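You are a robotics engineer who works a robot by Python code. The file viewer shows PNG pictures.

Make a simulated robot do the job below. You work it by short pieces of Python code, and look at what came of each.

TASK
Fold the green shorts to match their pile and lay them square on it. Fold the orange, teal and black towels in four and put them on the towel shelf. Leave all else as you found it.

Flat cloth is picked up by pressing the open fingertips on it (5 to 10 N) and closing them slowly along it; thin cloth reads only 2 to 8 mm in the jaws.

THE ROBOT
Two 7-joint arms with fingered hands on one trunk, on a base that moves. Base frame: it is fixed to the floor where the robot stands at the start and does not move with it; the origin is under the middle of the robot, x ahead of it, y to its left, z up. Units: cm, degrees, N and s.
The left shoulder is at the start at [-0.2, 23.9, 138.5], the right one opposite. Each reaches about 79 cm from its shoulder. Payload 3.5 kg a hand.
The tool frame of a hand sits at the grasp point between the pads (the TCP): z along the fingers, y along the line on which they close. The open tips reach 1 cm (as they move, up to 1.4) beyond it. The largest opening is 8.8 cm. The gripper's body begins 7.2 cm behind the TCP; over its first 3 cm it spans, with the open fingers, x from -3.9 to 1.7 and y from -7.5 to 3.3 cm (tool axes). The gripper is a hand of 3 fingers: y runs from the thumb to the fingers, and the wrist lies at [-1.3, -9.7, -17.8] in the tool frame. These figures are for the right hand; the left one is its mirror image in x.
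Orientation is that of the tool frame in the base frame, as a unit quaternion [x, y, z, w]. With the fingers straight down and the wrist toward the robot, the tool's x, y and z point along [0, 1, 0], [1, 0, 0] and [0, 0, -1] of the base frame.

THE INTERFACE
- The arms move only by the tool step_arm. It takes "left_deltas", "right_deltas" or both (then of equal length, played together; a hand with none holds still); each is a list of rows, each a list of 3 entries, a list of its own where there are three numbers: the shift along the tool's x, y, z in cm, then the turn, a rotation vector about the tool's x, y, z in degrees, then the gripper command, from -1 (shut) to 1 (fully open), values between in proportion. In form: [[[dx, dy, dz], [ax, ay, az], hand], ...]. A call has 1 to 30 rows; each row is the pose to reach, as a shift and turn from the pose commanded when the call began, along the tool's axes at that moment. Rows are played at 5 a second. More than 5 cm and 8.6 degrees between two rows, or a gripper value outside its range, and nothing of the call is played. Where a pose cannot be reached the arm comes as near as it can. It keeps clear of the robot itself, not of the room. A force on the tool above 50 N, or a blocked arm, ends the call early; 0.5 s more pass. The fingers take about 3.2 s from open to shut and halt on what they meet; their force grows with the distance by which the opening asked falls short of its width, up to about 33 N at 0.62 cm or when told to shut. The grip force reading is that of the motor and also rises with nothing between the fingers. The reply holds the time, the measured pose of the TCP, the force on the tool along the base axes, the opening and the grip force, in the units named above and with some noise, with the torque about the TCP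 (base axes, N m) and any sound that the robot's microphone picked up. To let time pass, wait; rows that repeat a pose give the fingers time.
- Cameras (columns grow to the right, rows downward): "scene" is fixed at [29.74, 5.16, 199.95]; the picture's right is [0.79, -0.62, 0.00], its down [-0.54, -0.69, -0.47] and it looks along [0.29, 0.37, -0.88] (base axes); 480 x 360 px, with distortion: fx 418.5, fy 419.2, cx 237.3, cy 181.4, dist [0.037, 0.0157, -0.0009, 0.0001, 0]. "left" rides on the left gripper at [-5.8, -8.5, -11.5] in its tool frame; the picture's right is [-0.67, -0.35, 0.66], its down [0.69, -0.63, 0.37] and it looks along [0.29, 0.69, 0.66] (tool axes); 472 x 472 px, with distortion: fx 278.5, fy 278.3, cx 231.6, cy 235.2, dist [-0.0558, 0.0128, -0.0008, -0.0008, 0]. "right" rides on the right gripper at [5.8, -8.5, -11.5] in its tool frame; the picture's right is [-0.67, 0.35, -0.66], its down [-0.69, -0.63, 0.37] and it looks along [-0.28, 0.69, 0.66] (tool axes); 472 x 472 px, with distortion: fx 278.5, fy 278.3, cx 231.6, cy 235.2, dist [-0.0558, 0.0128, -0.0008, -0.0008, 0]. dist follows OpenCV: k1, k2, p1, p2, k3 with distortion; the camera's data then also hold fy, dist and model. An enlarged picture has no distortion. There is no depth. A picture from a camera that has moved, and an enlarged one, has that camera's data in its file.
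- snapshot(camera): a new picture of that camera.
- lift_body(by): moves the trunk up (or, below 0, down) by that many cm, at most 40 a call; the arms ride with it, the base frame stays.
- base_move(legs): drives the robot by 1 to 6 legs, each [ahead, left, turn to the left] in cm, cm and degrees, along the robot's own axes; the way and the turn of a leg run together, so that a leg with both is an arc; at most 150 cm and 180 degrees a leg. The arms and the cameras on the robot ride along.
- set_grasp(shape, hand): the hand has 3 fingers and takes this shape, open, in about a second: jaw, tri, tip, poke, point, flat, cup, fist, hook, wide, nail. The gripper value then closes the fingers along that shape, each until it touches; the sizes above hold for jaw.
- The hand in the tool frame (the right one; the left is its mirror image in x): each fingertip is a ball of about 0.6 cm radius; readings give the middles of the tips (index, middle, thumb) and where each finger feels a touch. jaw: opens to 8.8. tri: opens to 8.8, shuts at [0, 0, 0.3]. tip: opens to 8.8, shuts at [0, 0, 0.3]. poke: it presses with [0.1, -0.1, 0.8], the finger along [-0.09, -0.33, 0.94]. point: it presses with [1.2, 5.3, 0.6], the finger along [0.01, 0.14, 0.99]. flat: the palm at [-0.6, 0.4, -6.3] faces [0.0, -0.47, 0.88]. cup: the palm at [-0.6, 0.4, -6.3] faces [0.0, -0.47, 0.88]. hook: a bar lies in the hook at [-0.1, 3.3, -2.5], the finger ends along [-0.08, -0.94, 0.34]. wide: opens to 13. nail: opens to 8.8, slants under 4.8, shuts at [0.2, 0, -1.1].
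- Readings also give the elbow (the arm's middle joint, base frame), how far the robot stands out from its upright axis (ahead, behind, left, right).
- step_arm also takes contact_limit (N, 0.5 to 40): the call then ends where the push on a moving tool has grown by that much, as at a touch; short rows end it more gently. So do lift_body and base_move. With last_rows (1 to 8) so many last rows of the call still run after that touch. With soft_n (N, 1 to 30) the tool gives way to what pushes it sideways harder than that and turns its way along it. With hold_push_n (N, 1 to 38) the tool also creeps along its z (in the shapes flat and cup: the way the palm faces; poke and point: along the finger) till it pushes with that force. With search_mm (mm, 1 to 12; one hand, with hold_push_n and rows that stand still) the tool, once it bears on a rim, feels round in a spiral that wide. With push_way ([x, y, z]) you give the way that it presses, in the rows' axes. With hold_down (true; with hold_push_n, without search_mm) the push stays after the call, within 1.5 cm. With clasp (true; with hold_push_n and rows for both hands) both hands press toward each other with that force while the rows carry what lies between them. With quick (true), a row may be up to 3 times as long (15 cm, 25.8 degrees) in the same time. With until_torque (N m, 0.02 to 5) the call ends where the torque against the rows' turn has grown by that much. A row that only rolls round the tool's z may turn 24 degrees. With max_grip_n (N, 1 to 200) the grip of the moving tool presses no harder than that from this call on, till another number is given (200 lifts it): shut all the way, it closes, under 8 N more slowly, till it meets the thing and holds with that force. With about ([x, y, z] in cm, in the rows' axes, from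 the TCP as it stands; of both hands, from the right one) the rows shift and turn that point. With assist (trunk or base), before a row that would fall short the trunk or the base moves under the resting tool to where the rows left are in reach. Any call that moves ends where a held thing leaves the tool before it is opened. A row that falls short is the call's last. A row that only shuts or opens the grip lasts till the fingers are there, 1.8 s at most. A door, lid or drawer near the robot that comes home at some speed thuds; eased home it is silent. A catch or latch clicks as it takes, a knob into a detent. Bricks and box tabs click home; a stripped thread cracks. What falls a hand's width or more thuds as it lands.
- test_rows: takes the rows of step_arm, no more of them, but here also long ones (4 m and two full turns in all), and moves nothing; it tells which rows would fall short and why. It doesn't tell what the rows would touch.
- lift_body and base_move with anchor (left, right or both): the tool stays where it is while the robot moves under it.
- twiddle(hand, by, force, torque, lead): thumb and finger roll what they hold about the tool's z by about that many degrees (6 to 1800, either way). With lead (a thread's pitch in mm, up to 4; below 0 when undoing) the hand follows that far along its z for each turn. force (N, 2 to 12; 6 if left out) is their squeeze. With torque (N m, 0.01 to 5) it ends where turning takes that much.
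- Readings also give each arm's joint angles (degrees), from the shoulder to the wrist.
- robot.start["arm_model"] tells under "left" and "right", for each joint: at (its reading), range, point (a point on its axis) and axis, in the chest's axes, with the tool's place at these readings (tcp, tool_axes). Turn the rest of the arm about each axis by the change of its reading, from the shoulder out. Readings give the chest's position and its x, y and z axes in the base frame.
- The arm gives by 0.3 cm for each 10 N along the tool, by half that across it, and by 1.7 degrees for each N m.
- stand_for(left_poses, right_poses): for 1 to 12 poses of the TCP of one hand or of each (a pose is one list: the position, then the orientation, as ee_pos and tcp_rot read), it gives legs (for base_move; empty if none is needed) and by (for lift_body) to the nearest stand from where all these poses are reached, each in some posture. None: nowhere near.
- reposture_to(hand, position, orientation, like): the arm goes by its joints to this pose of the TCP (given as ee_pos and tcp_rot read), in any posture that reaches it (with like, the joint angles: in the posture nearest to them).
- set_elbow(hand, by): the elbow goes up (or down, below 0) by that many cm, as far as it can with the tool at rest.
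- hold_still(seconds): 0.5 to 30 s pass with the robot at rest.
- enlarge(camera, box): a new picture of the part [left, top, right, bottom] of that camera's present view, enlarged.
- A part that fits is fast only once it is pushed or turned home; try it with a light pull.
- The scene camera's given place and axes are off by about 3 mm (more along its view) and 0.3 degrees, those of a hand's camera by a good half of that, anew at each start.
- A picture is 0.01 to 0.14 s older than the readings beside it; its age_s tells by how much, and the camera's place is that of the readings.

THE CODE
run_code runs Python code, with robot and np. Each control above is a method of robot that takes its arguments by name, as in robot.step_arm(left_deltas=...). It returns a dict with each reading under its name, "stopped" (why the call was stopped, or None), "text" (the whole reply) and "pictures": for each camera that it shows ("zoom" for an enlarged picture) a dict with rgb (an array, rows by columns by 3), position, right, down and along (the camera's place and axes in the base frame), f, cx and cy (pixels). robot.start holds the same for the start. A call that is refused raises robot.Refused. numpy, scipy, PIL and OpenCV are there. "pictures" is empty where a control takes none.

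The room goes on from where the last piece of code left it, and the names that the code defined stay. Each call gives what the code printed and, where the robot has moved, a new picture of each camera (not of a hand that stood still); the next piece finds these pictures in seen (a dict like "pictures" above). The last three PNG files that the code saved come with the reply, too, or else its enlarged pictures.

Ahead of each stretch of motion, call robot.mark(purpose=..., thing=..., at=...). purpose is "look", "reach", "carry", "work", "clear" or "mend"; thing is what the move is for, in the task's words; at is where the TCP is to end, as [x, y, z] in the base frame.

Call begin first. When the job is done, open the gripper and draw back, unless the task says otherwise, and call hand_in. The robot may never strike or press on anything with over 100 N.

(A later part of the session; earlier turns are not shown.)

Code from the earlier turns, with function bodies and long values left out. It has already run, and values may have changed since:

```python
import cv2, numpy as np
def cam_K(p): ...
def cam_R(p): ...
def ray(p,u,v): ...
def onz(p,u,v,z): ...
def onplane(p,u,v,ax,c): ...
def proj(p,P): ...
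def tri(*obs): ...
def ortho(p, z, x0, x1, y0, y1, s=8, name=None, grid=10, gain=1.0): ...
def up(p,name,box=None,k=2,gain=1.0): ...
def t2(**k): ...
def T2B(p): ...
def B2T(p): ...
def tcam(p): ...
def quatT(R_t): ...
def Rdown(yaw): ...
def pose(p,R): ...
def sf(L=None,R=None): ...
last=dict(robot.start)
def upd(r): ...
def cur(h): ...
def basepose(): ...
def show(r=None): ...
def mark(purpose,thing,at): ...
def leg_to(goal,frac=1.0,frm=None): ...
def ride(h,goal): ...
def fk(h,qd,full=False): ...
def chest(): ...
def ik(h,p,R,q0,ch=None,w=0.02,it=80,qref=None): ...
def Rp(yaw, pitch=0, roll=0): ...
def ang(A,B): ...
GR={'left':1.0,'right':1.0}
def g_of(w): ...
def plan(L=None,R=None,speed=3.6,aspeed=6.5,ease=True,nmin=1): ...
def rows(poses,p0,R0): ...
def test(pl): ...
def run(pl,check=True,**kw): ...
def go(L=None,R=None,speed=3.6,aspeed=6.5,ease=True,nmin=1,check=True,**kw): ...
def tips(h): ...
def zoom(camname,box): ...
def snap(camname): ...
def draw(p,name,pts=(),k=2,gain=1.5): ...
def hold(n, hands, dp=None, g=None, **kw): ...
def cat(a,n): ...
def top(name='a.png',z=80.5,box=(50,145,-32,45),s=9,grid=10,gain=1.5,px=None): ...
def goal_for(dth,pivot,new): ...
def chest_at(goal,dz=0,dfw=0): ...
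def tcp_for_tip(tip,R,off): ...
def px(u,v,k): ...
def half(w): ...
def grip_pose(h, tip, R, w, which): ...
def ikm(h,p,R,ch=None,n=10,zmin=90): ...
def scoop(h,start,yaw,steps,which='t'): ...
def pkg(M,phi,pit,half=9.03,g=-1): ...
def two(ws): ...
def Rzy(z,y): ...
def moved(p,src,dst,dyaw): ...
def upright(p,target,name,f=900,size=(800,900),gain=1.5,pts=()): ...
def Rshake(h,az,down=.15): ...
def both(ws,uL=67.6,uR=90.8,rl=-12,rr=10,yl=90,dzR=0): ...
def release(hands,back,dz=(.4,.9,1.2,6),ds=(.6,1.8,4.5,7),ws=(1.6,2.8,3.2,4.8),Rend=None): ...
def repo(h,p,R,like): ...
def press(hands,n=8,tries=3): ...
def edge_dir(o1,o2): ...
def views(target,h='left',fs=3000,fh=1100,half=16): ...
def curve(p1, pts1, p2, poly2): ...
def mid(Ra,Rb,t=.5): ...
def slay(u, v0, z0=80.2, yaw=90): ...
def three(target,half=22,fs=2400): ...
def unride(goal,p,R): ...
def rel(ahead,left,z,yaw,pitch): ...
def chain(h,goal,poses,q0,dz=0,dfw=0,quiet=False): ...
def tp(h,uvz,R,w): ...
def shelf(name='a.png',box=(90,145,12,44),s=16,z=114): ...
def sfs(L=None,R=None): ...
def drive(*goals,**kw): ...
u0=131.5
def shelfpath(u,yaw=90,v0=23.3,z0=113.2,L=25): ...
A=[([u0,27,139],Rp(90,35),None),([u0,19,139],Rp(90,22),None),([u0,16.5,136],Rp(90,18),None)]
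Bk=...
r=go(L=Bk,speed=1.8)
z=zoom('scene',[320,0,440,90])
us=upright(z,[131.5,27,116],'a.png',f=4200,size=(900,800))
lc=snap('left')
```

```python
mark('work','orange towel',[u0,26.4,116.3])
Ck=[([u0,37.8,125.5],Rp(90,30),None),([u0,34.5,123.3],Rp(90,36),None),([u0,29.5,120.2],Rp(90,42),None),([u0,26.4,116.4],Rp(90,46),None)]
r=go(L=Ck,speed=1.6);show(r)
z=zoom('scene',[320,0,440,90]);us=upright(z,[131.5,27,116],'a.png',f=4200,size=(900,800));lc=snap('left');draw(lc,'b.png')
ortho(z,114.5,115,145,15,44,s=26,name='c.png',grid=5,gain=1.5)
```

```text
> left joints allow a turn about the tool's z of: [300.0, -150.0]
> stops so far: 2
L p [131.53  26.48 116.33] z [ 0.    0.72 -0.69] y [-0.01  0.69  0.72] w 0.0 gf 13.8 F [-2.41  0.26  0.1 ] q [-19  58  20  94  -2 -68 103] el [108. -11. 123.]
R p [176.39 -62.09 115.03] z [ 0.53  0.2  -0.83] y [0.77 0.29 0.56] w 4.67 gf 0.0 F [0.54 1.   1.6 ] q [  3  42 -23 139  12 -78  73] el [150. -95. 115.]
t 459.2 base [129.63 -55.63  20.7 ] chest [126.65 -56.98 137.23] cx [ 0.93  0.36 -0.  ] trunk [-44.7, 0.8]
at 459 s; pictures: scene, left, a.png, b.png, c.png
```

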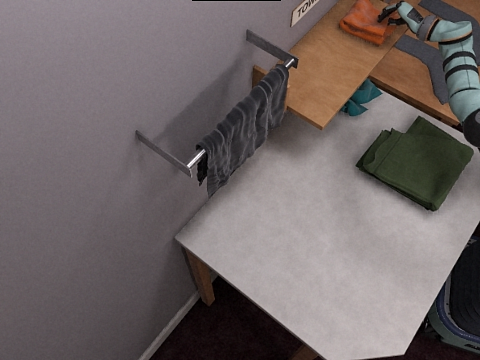

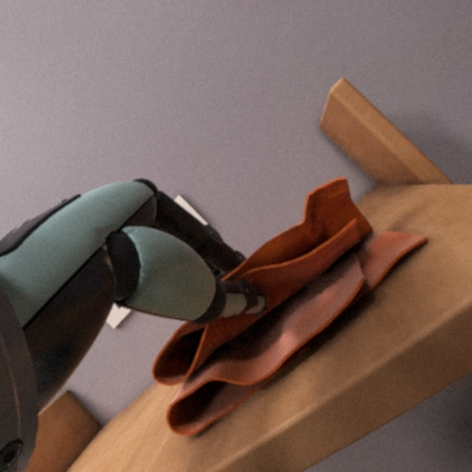

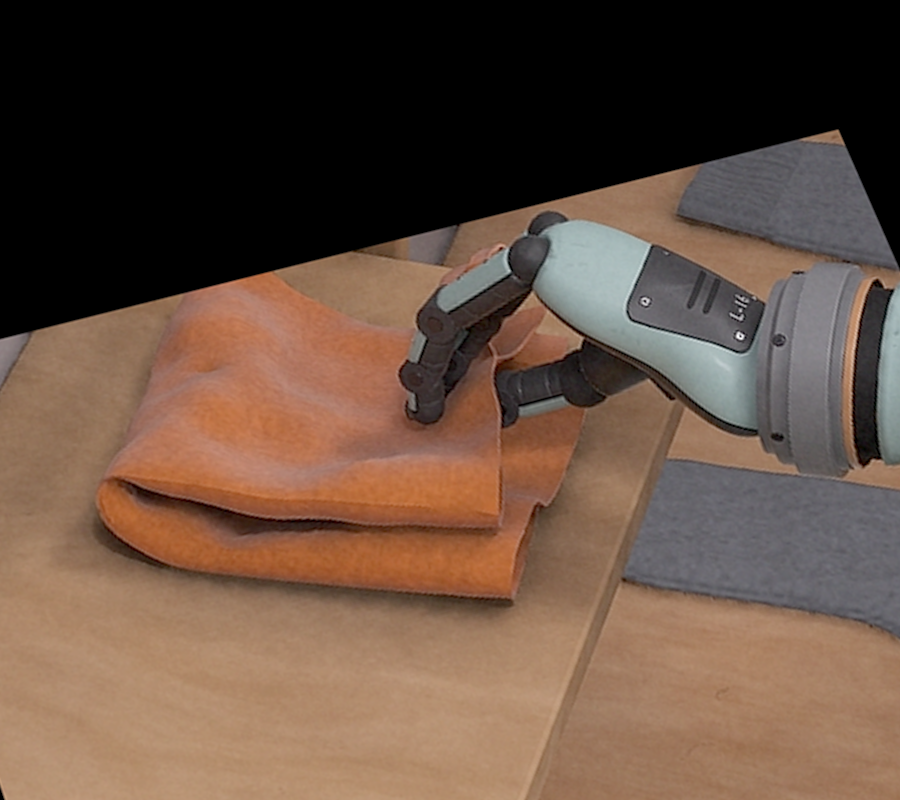

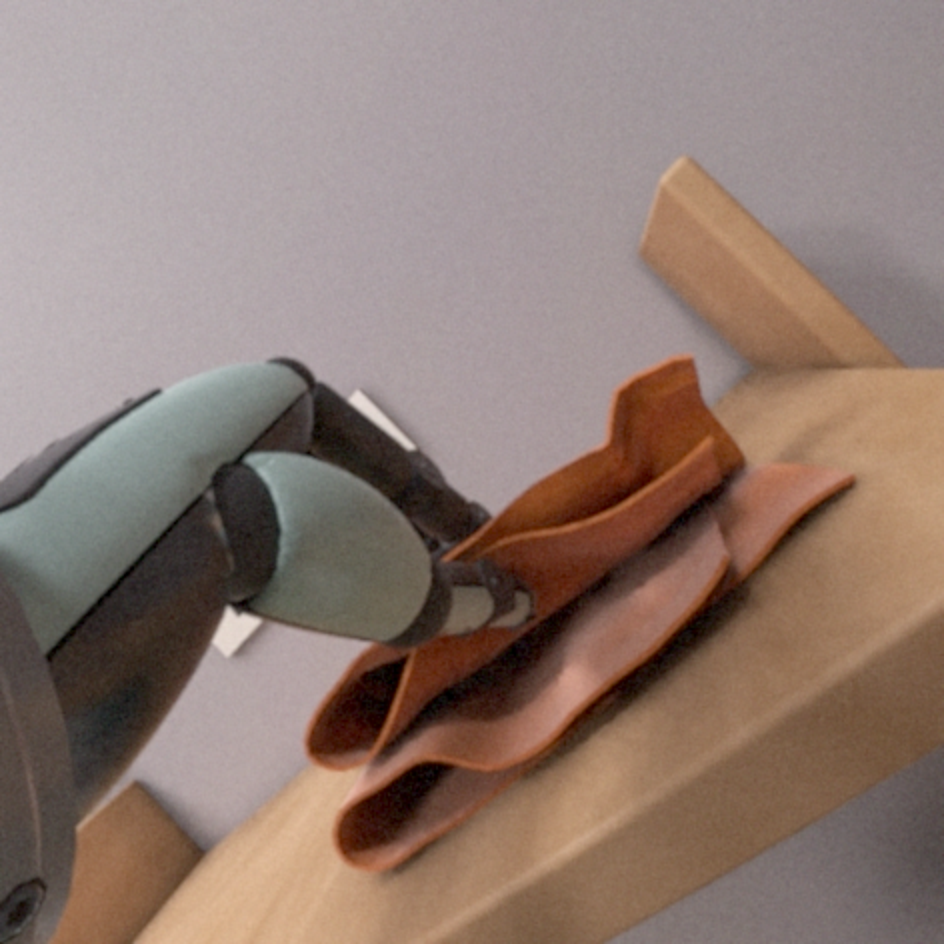

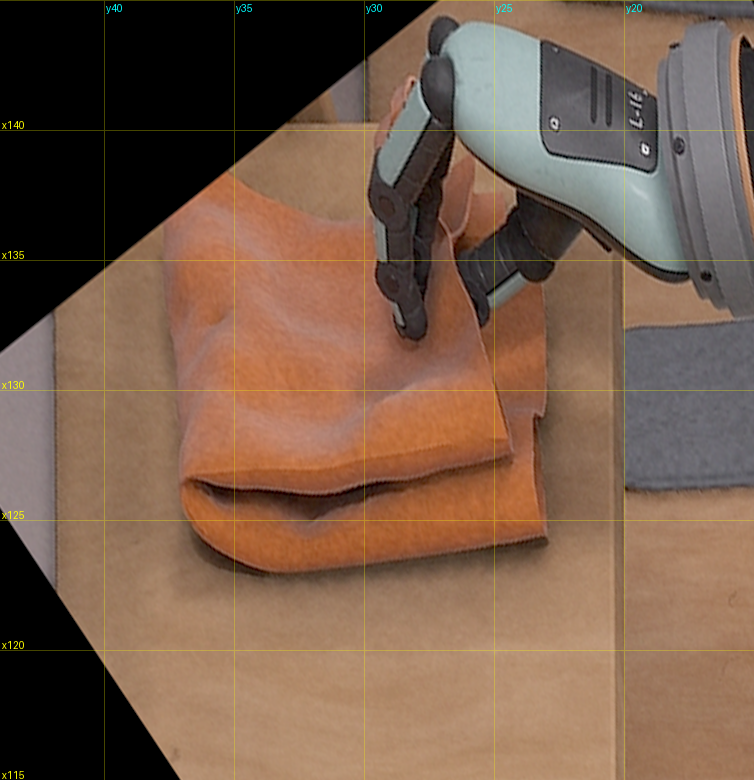

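```python
mark('clear','orange towel',[u0,17,121])
pl=release(['left'],[0,-1,0],dz=(.3,.6,.9,4),ds=(.7,2.0,5,9.5),ws=(1.6,2.8,3.2,4.2))
r=run(pl);show(r)
z=zoom('scene',[320,0,440,90]);us=upright(z,[131.5,27,116],'a.png',f=4200,size=(900,800));lc=snap('left');draw(lc,'b.png')
ortho(z,114.5,115,145,15,44,s=26,name='c.png',grid=5,gain=1.5)
```

```text
> left joints allow a turn about the tool's z of: [60.0, -350.0]
> stops so far: 2
L p [131.52  17.02 120.26] z [ 0.    0.72 -0.69] y [-0.01  0.69  0.72] w 4.18 gf 0.0 F [-1.56  0.37 -0.8 ] q [-27  51  26 120   5 -86 100] el [104. -14. 121.]
R p [176.38 -62.14 115.03] z [ 0.53  0.2  -0.83] y [0.77 0.29 0.56] w 4.67 gf 0.2 F [0.89 0.72 2.3 ] q [  3  42 -23 139  12 -78  73] el [150. -95. 115.]
t 462.0 base [129.63 -55.63  20.7 ] chest [126.63 -57.03 137.24] cx [ 0.93  0.36 -0.  ] trunk [-44.7, 0.8]
at 462 s; pictures: scene, left, a.png, b.png, c.png
```

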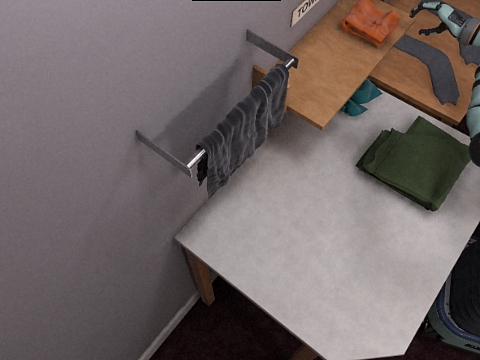

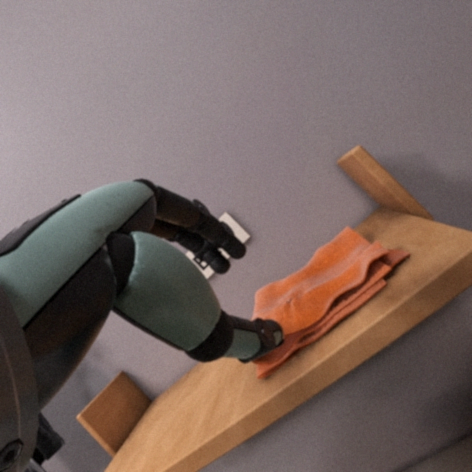

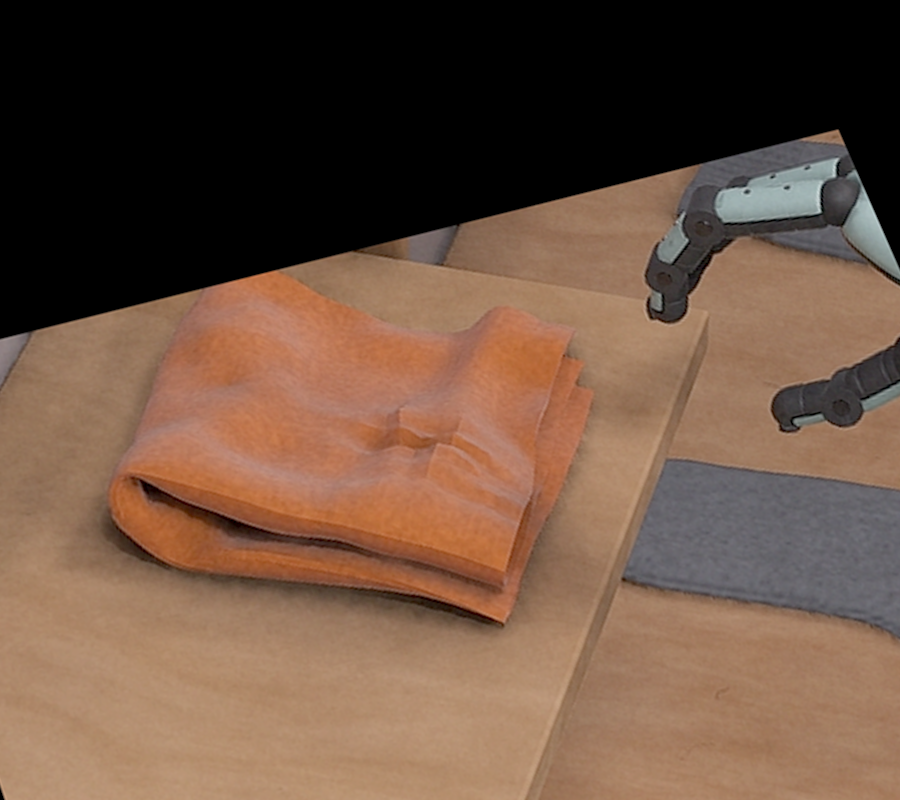

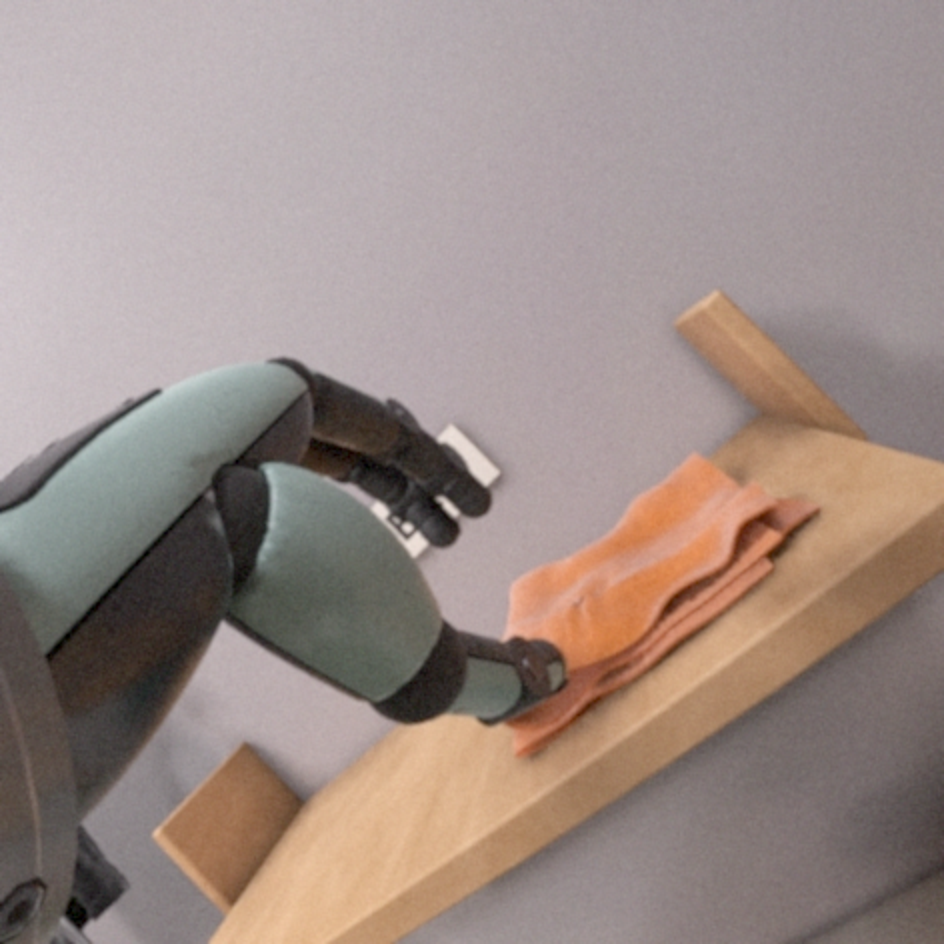

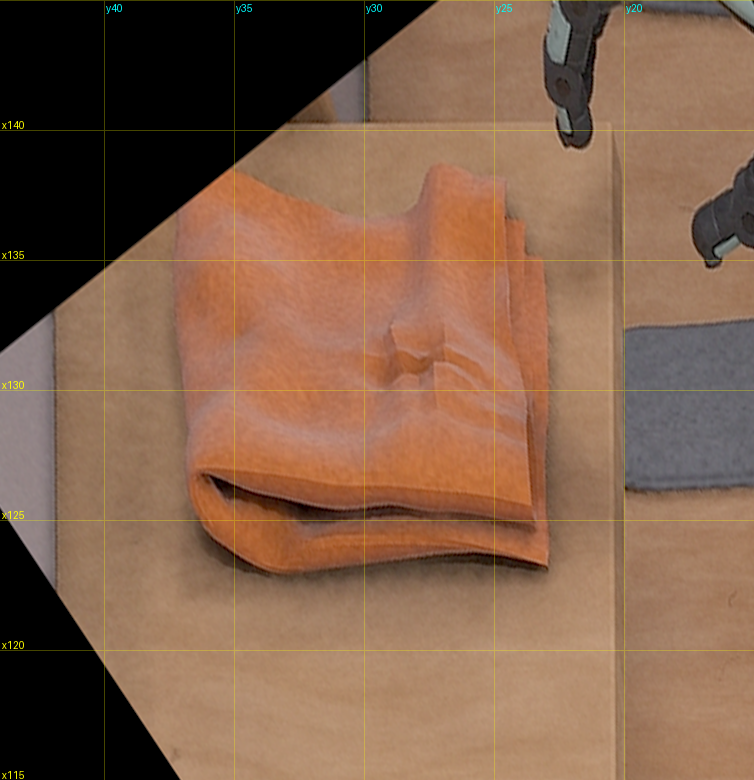

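```python
z=zoom('scene',[335,70,391,126]);us=upright(z,[134,25,82],'a.png',f=7000,size=(900,800))
ortho(z,80.6,118,148,12,42,s=26,name='c.png',grid=5,gain=1.5)
for dz,dfw in ((-20,2),(-30,6)):
    print(dz);chain('left',basepose(),[([131,10,98],Rp(90,20)),([131,23,82],Rp(90,10)),([139,23,82],Rp(80,10)),([134,28,83],Rp(90,20))],[-10,50,20,100,10,-70,80],dz=dz,dfw=dfw)
```

```text
-20
   [131  10  98] [ -21.   38.   41.  132.   43. -113.   85.] 0.0 0.0 el [109. -17.  96.]
   [131  23  82] [-13.  47.  27.  83.  33. -70.  70.] 0.0 0.0 el [112. -12.  98.]
   [139  23  82] [ -4.  49.  19.  79.  34. -66.  64.] 0.0 0.0 el [116. -10.  98.]
   [134  28  83] [ -4.  49.  22.  72.  18. -59.  73.] 0.0 0.0 el [116. -10.  98.]
-30
   [131  10  98] [ -31.   53.   60.  137.   74. -128.   99.] 0.0 0.0 el [108. -12.  94.]
   [131  23  82] [-20.  50.  41.  98.  48. -87.  69.] 0.0 0.0 el [112. -11.  90.]
   [139  23  82] [-13.  54.  32.  95.  49. -84.  66.] 0.0 0.0 el [116.  -9.  91.]
   [134  28  83] [-14.  53.  35.  89.  34. -75.  69.] 0.0 0.0 el [115.  -9.  91.]
at 462 s; pictures: a.png, c.png
```

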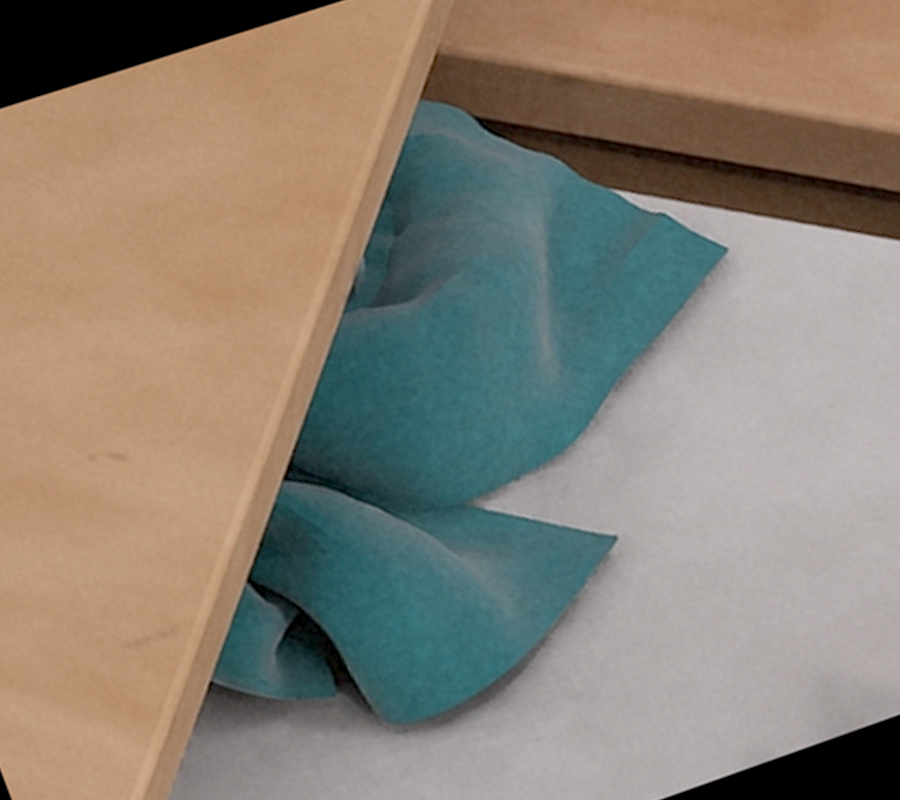

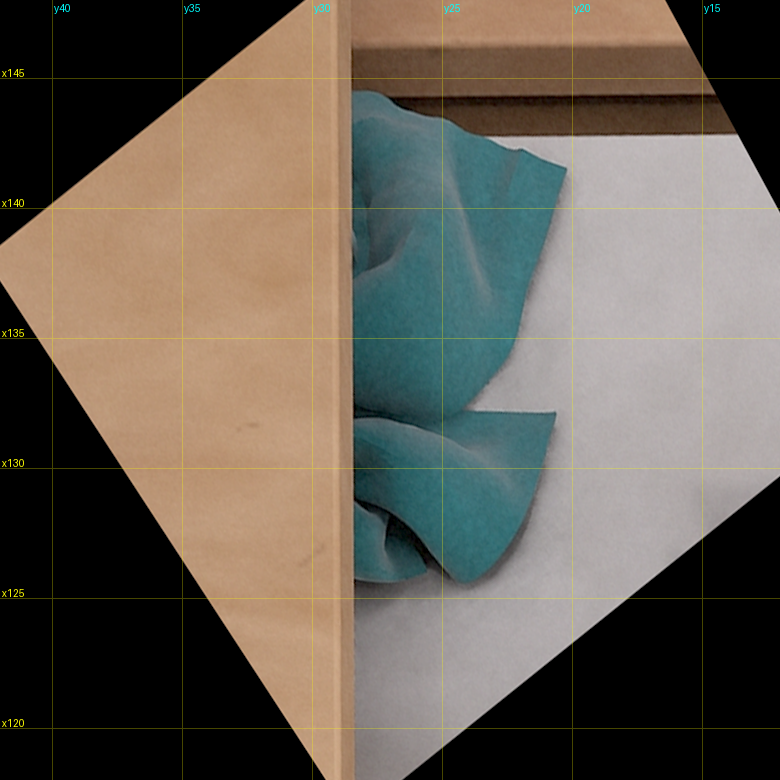

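```python
mark('reach','teal towel',[135,14,92])
pl=plan(L=[([135,11,116],Rp(110,22),None)]);print(test(pl))
r=run(pl)
r=upd(robot.lift_body(by=-22));show(r);print([l for l in r['text'].split('\n') if 'leant' in l or 'stopped' in l])
lc=snap('left');draw(lc,'b.png');ul=upright(lc,[135,25,82],'a.png',f=1300,size=(1000,700))
```

```text
every row is in reach
> left joints allow a turn about the tool's z of: [340.0, -120.0]
> stops so far: 2
L p [134.87  10.99  94.21] z [-0.12  0.35 -0.93] y [-0.31  0.87  0.37] w 4.18 gf 0.1 F [-1.23 -0.43 -0.8 ] q [  28    4   58  128  -10 -102   47] el [136. -24.  87.]
R p [176.83 -62.03  90.5 ] z [ 0.48  0.18 -0.86] y [0.8  0.31 0.51] w 4.67 gf 0.2 F [ 0.98 -0.64  0.6 ] q [ -2  24 -12 144  15 -76  49] el [145. -88.  87.]
t 467.3 base [129.63 -55.63  20.7 ] chest [130.65 -55.56 114.95] cx [ 0.93  0.35 -0.14] trunk [-22.7, 22.8]
[]
at 467 s; pictures: scene, right, left, b.png, a.png
```

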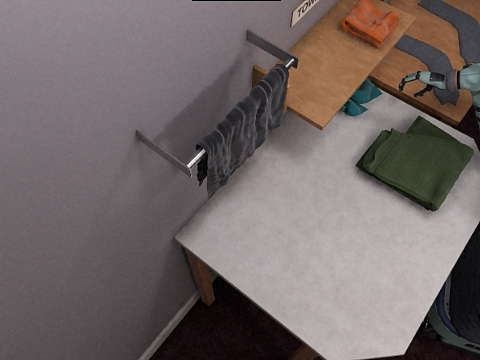

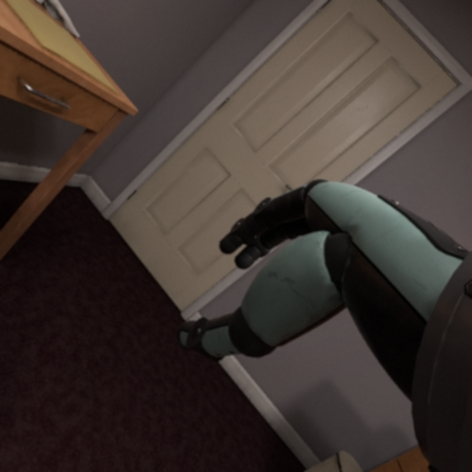

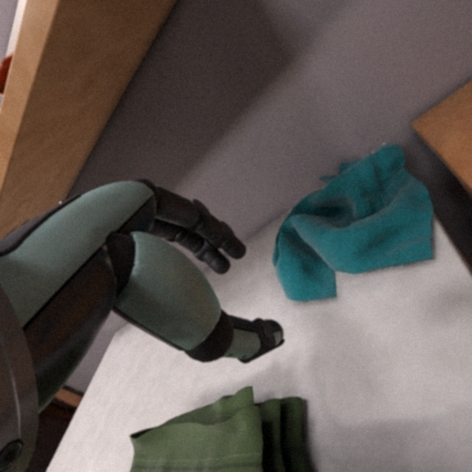

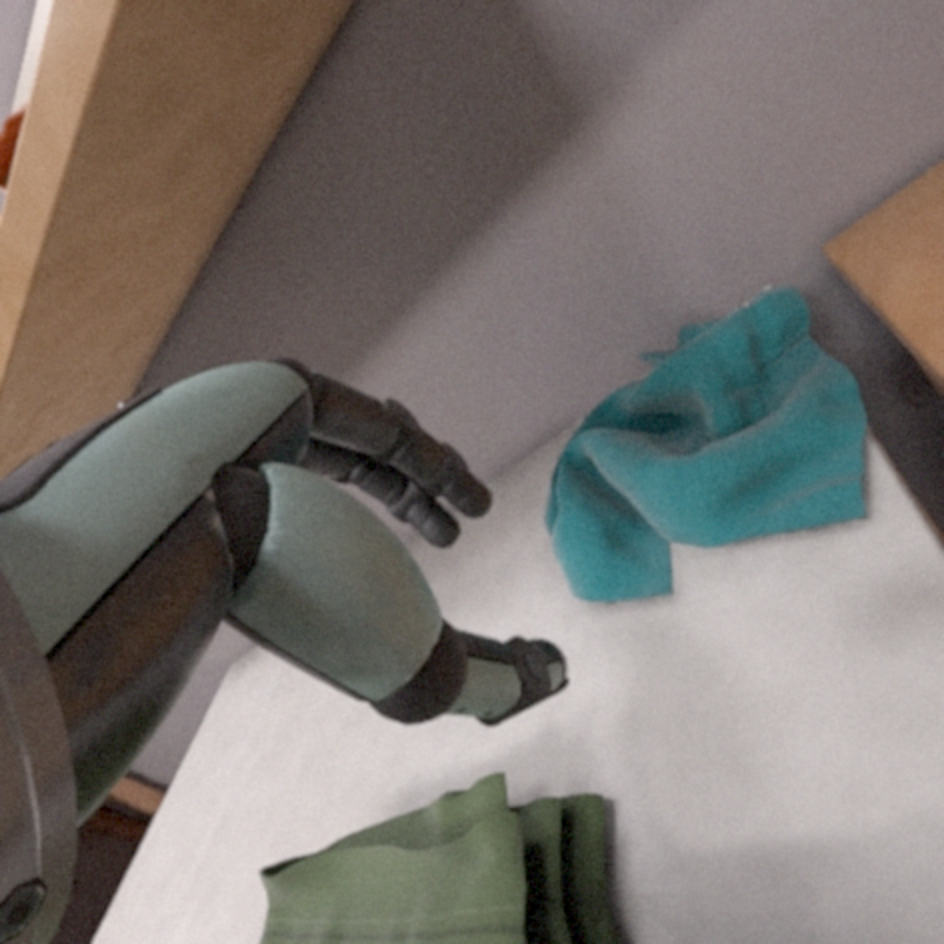

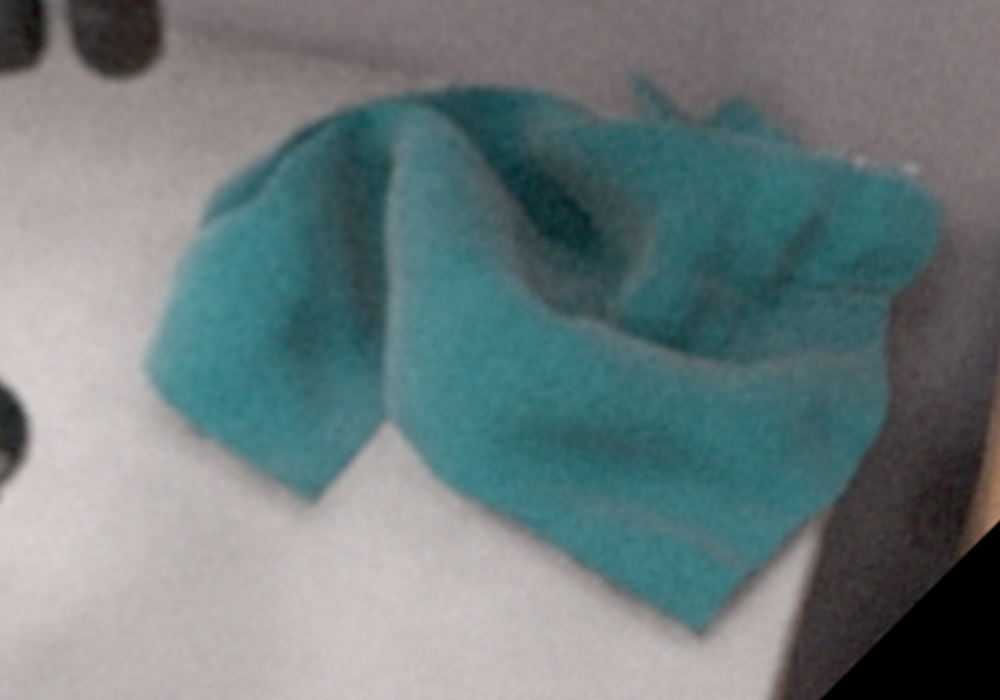

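```python
print(tri((ul,700,634),(us,727,249)),tri((ul,315,502),(us,617,537)))
for q in ((822,512),(560,545),(440,482)): print(onz(ul,*q,80.5).round(1))
mark('reach','teal towel',[140.5,22.7,81.2])
r=upd(robot.set_elbow(hand='left',by=20));show(r)
for yaw in (115,105):
    print(yaw,test(plan(L=[([139.5,19,86],Rp(yaw,5),None),([140.4,22.7,81.2],Rp(yaw,0),None)])))
chain('left',basepose(),[([139.5,19,86],Rp(112,5)),([140.4,22.7,81.2],Rp(112,0))],last['left_joint angles'])
```

```text
(array([141.76,  20.09,  80.05]), [0.27, 0.27]) (array([132.28,  20.46,  80.17]), [0.25, 0.25])
[143.4  23.9  80.5]
[138.2  20.7  80.5]
[134.9  21.6  80.5]
L p [134.98  10.99  94.09] z [-0.13  0.35 -0.93] y [-0.31  0.87  0.38] w 4.18 gf 0.0 F [-1.23  0.9  -0.7 ] q [ 85  -2 112 129 -26 -47 -24] el [156. -27. 106.]
R p [176.85 -62.03  90.33] z [ 0.48  0.18 -0.86] y [0.8  0.31 0.51] w 4.67 gf 0.0 F [ 0.78 -0.18  0.8 ] q [ -3  24 -12 144  14 -76  49] el [144. -88.  87.]
t 469.0 base [129.63 -55.63  20.7 ] chest [130.71 -55.57 115.05] cx [ 0.93  0.35 -0.14] trunk [-22.7, 22.8]
115 every row is in reach
105 every row is in reach
   [139.5  19.   86. ] [ 87.  19. 122.  94. -58. -41.  -4.] 0.0 0.0 el [154. -17. 110.]
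   [140.4  22.7  81.2] [ 79.  27. 124.  75. -67. -43.  11.] 0.0 0.0 el [151. -13. 107.]
at 469 s; pictures: scene
```

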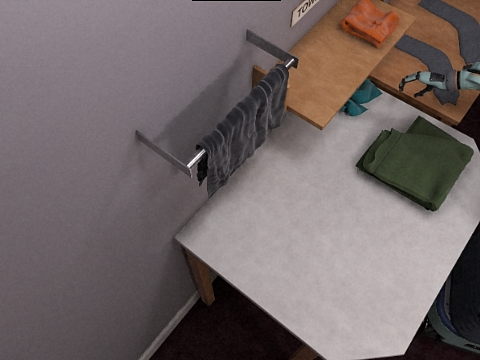

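```python
print('side table',onplane(lc,*px(825,248,2),1,42.3).round(1))
Rt=Rp(118,0);Gt=np.array([140.1,23.1,81.5])
mark('reach','teal towel',Gt)
pl=plan(L=[(Gt+[-1,-3.5,7],Rp(116,6),g_of(3.2)),(Gt+[0,0,3],Rt,g_of(3.0)),(Gt,Rt,None)],speed=2.5)
r=run(pl,contact_limit=10);show(r)
r=press(['left']);show(r);print(tips('left'))
print([l for l in r['text'].split('\n') if 'touch' in l])
lc=snap('left');draw(lc,'b.png')
z=zoom('scene',[345,65,401,121]);us=upright(z,[138,23,82],'a.png',f=8000,size=(900,800))
```

```text
side table [147.2  42.3  79.5]
> left joints allow a turn about the tool's z of: [0.0, -50.0]
> stops so far: 2
L p [140.01  23.12  81.46] z [-0. -0. -1.] y [-0.47  0.88  0.  ] w 3.16 gf 0.0 F [-1.96 -0.05 -0.4 ] q [ 80  28 124  73 -76 -43  24] el [150. -13. 108.]
R p [176.85 -61.96  90.29] z [ 0.47  0.18 -0.86] y [0.81 0.31 0.51] w 4.67 gf 0.1 F [ 0.68 -0.16  0.7 ] q [ -3  24 -12 143  14 -75  49] el [144. -88.  87.]
t 477.8 base [129.63 -55.63  20.7 ] chest [130.73 -55.48 115.06] cx [ 0.93  0.35 -0.14] trunk [-22.7, 22.8]
> left joints allow a turn about the tool's z of: [0.0, -50.0]
> stops so far: 2
L p [140.02  23.07  81.05] z [-0. -0. -1.] y [-0.47  0.88  0.  ] w 3.02 gf 0.1 F [0.44 1.44 8.7 ] q [ 79  28 124  72 -76 -43  24] el [150. -13. 108.]
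R p [176.87 -62.09  90.26] z [ 0.47  0.18 -0.86] y [0.8  0.31 0.51] w 4.67 gf 0.0 F [ 0.44 -0.31  1.2 ] q [ -3  24 -12 143  14 -75  49] el [144. -88.  87.]
t 479.1 base [129.63 -55.63  20.7 ] chest [130.71 -55.65 115.07] cx [ 0.93  0.35 -0.14] trunk [-22.7, 22.8]
[[139.45  25.16  80.75]
 [138.2   24.53  80.74]
 [140.94  21.24  80.81]]
[]
at 479 s; pictures: scene, left, b.png, a.png
```

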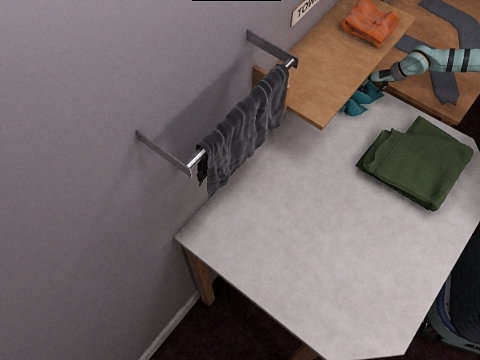

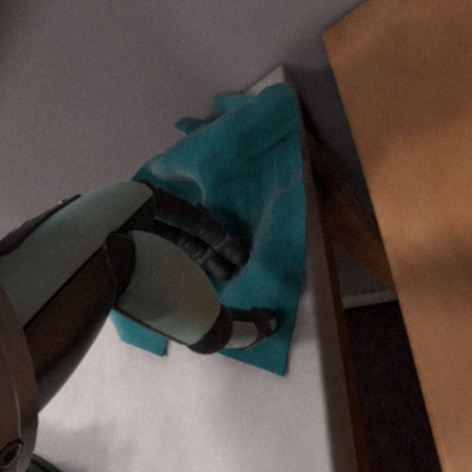

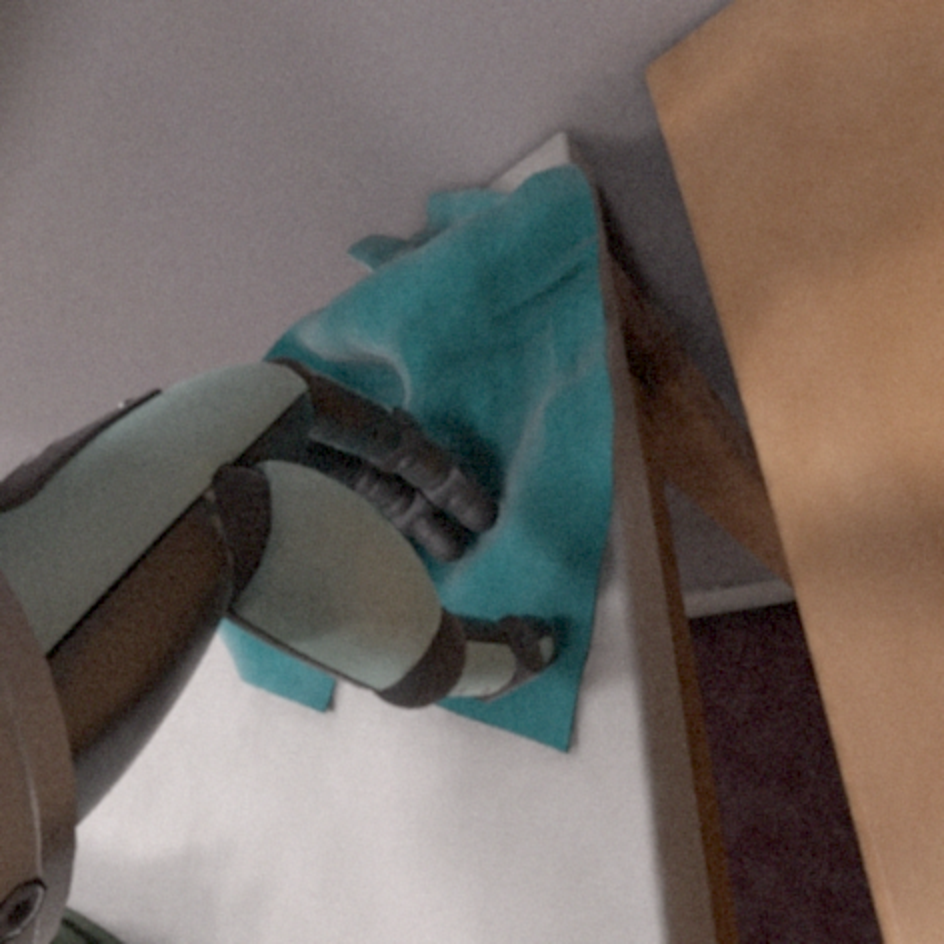

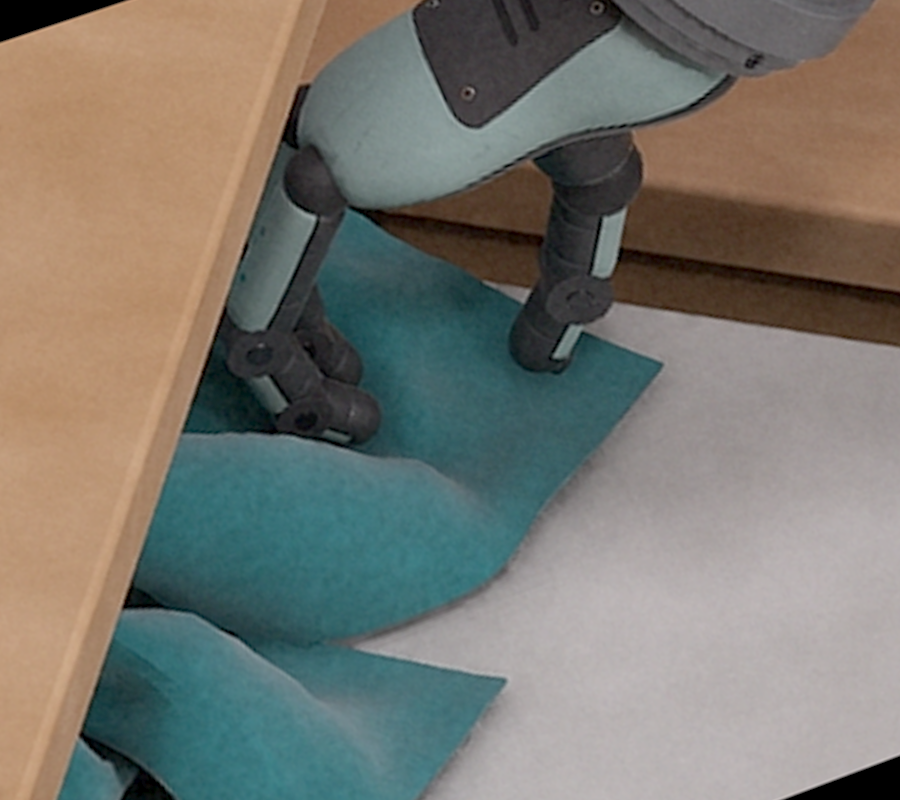

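```python
print('tip now',onz(lc,*px(569,750,2),80.2).round(1),onz(us,662,365,80.2).round(1))
p,R=cur('left');d=-R[:,1]*1.6;d[2]=0
mark('reach','teal towel',p+d)
pl={'left':[(p+[0,0,.7],R,GR['left']),(p+d*.5+[0,0,1.0],R,GR['left']),(p+d+[0,0,.8],R,GR['left']),(p+d+[0,0,.3],R,GR['left'])]}
r=run(pl)
r=press(['left']);show(r);print(tips('left'))
lc=snap('left');draw(lc,'b.png')
z=zoom('scene',[345,65,401,121]);us=upright(z,[138,23,82],'a.png',f=8000,size=(900,800))
```

```text
tip now [141.6  18.7  80.2] [141.6  19.3  80.2]
> left joints allow a turn about the tool's z of: [0.0, -60.0]
> stops so far: 2
> left joints allow a turn about the tool's z of: [0.0, -60.0]
> stops so far: 2
L p [140.77  21.62  81.05] z [ 0. -0. -1.] y [-0.47  0.88 -0.  ] w 2.96 gf 0.1 F [-0.24 -0.15  8.1 ] q [ 80  25 124  76 -75 -43  23] el [151. -14. 108.]
R p [176.88 -62.08  90.27] z [ 0.47  0.18 -0.86] y [0.8  0.31 0.51] w 4.67 gf 0.1 F [ 0.25 -0.68  1.2 ] q [ -3  24 -12 143  14 -75  49] el [144. -88.  87.]
t 482.2 base [129.63 -55.63  20.7 ] chest [130.71 -55.65 115.07] cx [ 0.93  0.35 -0.14] trunk [-22.7, 22.8]
[[140.34  23.54  80.75]
 [138.95  23.08  80.73]
 [141.81  19.68  80.72]]
at 482 s; pictures: scene, left, b.png, a.png
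```

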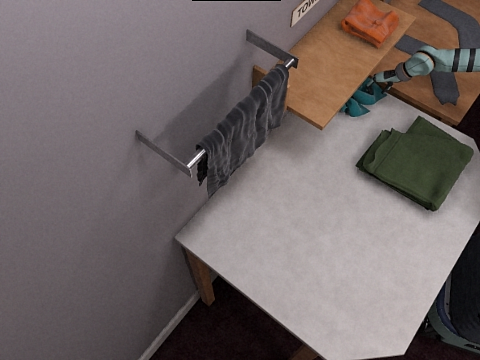

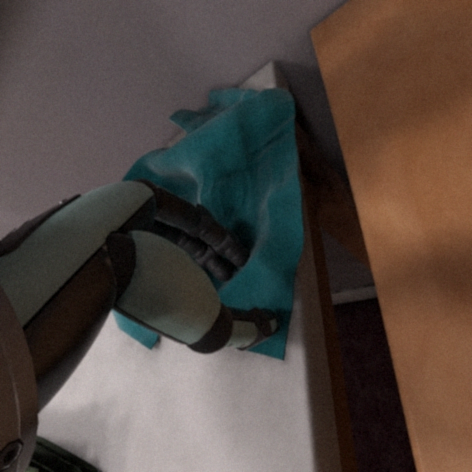

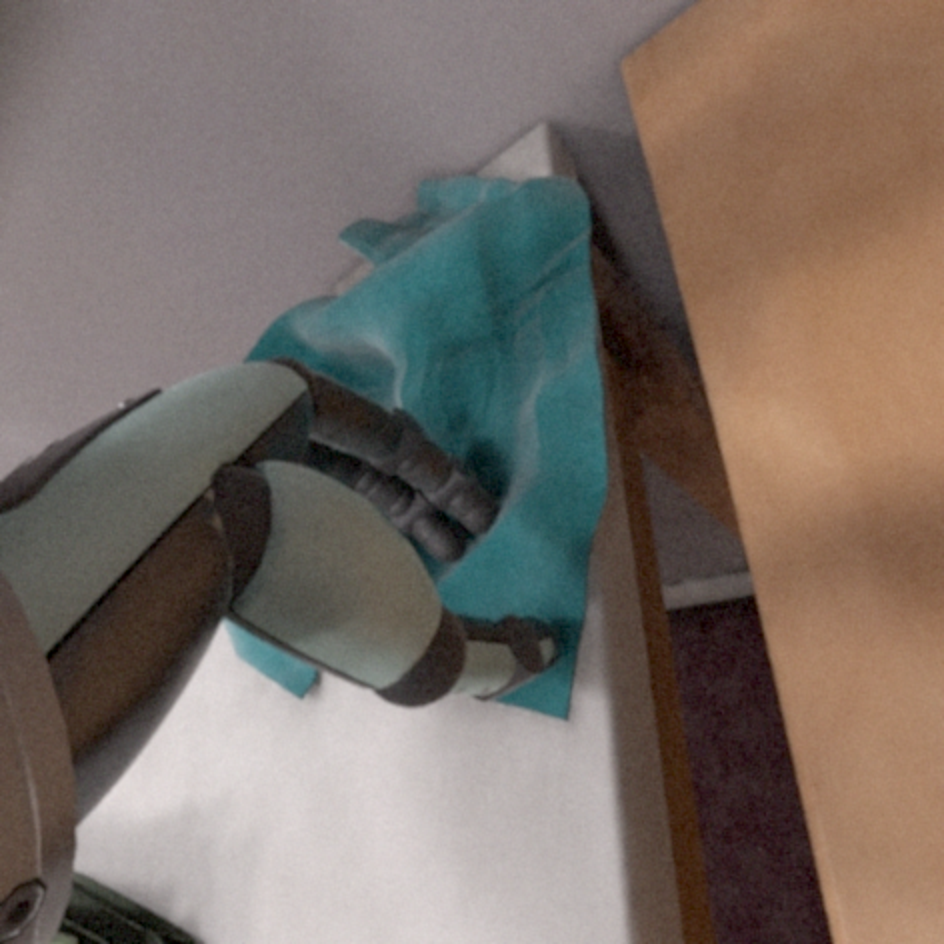

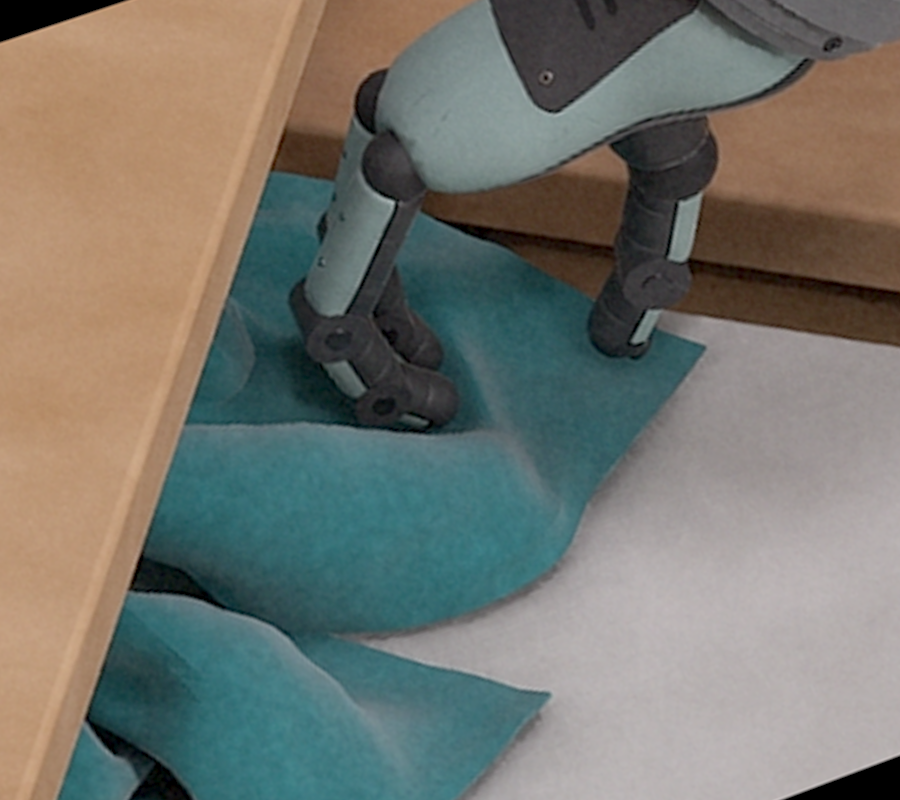

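```python
mark('work','teal towel',cur('left')[0])
r=run(cat(hold(8,['left'],g=-1),3),hold_push_n=8,max_grip_n=13);show(r)
p,R=cur('left')
mark('carry','teal towel',p+[-2,-3,6])
r=go(L=[(p+[0,0,2],R,None),(p+[-2,-3,6],Rp(112,5),None)],speed=1.5);show(r)
lc=snap('left');draw(lc,'b.png')
z=zoom('scene',[345,60,406,121]);us=upright(z,[138,21,85],'a.png',f=7000,size=(900,800))
```

```text
> left joints allow a turn about the tool's z of: [0.0, -60.0]
> stops so far: 2
L p [140.78  21.62  80.95] z [-0.  0. -1.] y [-0.47  0.88  0.  ] w 0.64 gf 12.8 F [-2.54 -0.33  6.8 ] q [ 80  25 124  76 -75 -43  23] el [151. -14. 108.]
R p [176.88 -62.07  90.27] z [ 0.47  0.18 -0.86] y [0.8  0.31 0.51] w 4.67 gf 0.0 F [ 0.74 -0.79  0.1 ] q [ -3  24 -12 143  14 -75  49] el [144. -88.  87.]
t 486.0 base [129.62 -55.63  20.7 ] chest [130.7  -55.64 115.06] cx [ 0.93  0.35 -0.14] trunk [-22.7, 22.8]
> left joints allow a turn about the tool's z of: [170.0, -10.0]
> stops so far: 2
L p [138.77  18.67  86.58] z [-0.03  0.07 -1.  ] y [-0.38  0.92  0.08] w 0.61 gf 13.0 F [-1.22 -0.84 -0.8 ] q [ 87  19 121  96 -57 -43  -5] el [154. -17. 110.]
R p [176.87 -61.98  90.29] z [ 0.47  0.18 -0.86] y [0.81 0.31 0.51] w 4.67 gf 0.1 F [ 0.92 -0.01 -0.6 ] q [ -3  24 -12 143  14 -76  49] el [144. -88.  87.]
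t 487.8 base [129.63 -55.63  20.7 ] chest [130.73 -55.49 115.06] cx [ 0.93  0.35 -0.14] trunk [-22.7, 22.8]
at 488 s; pictures: scene, left, b.png, a.png
```

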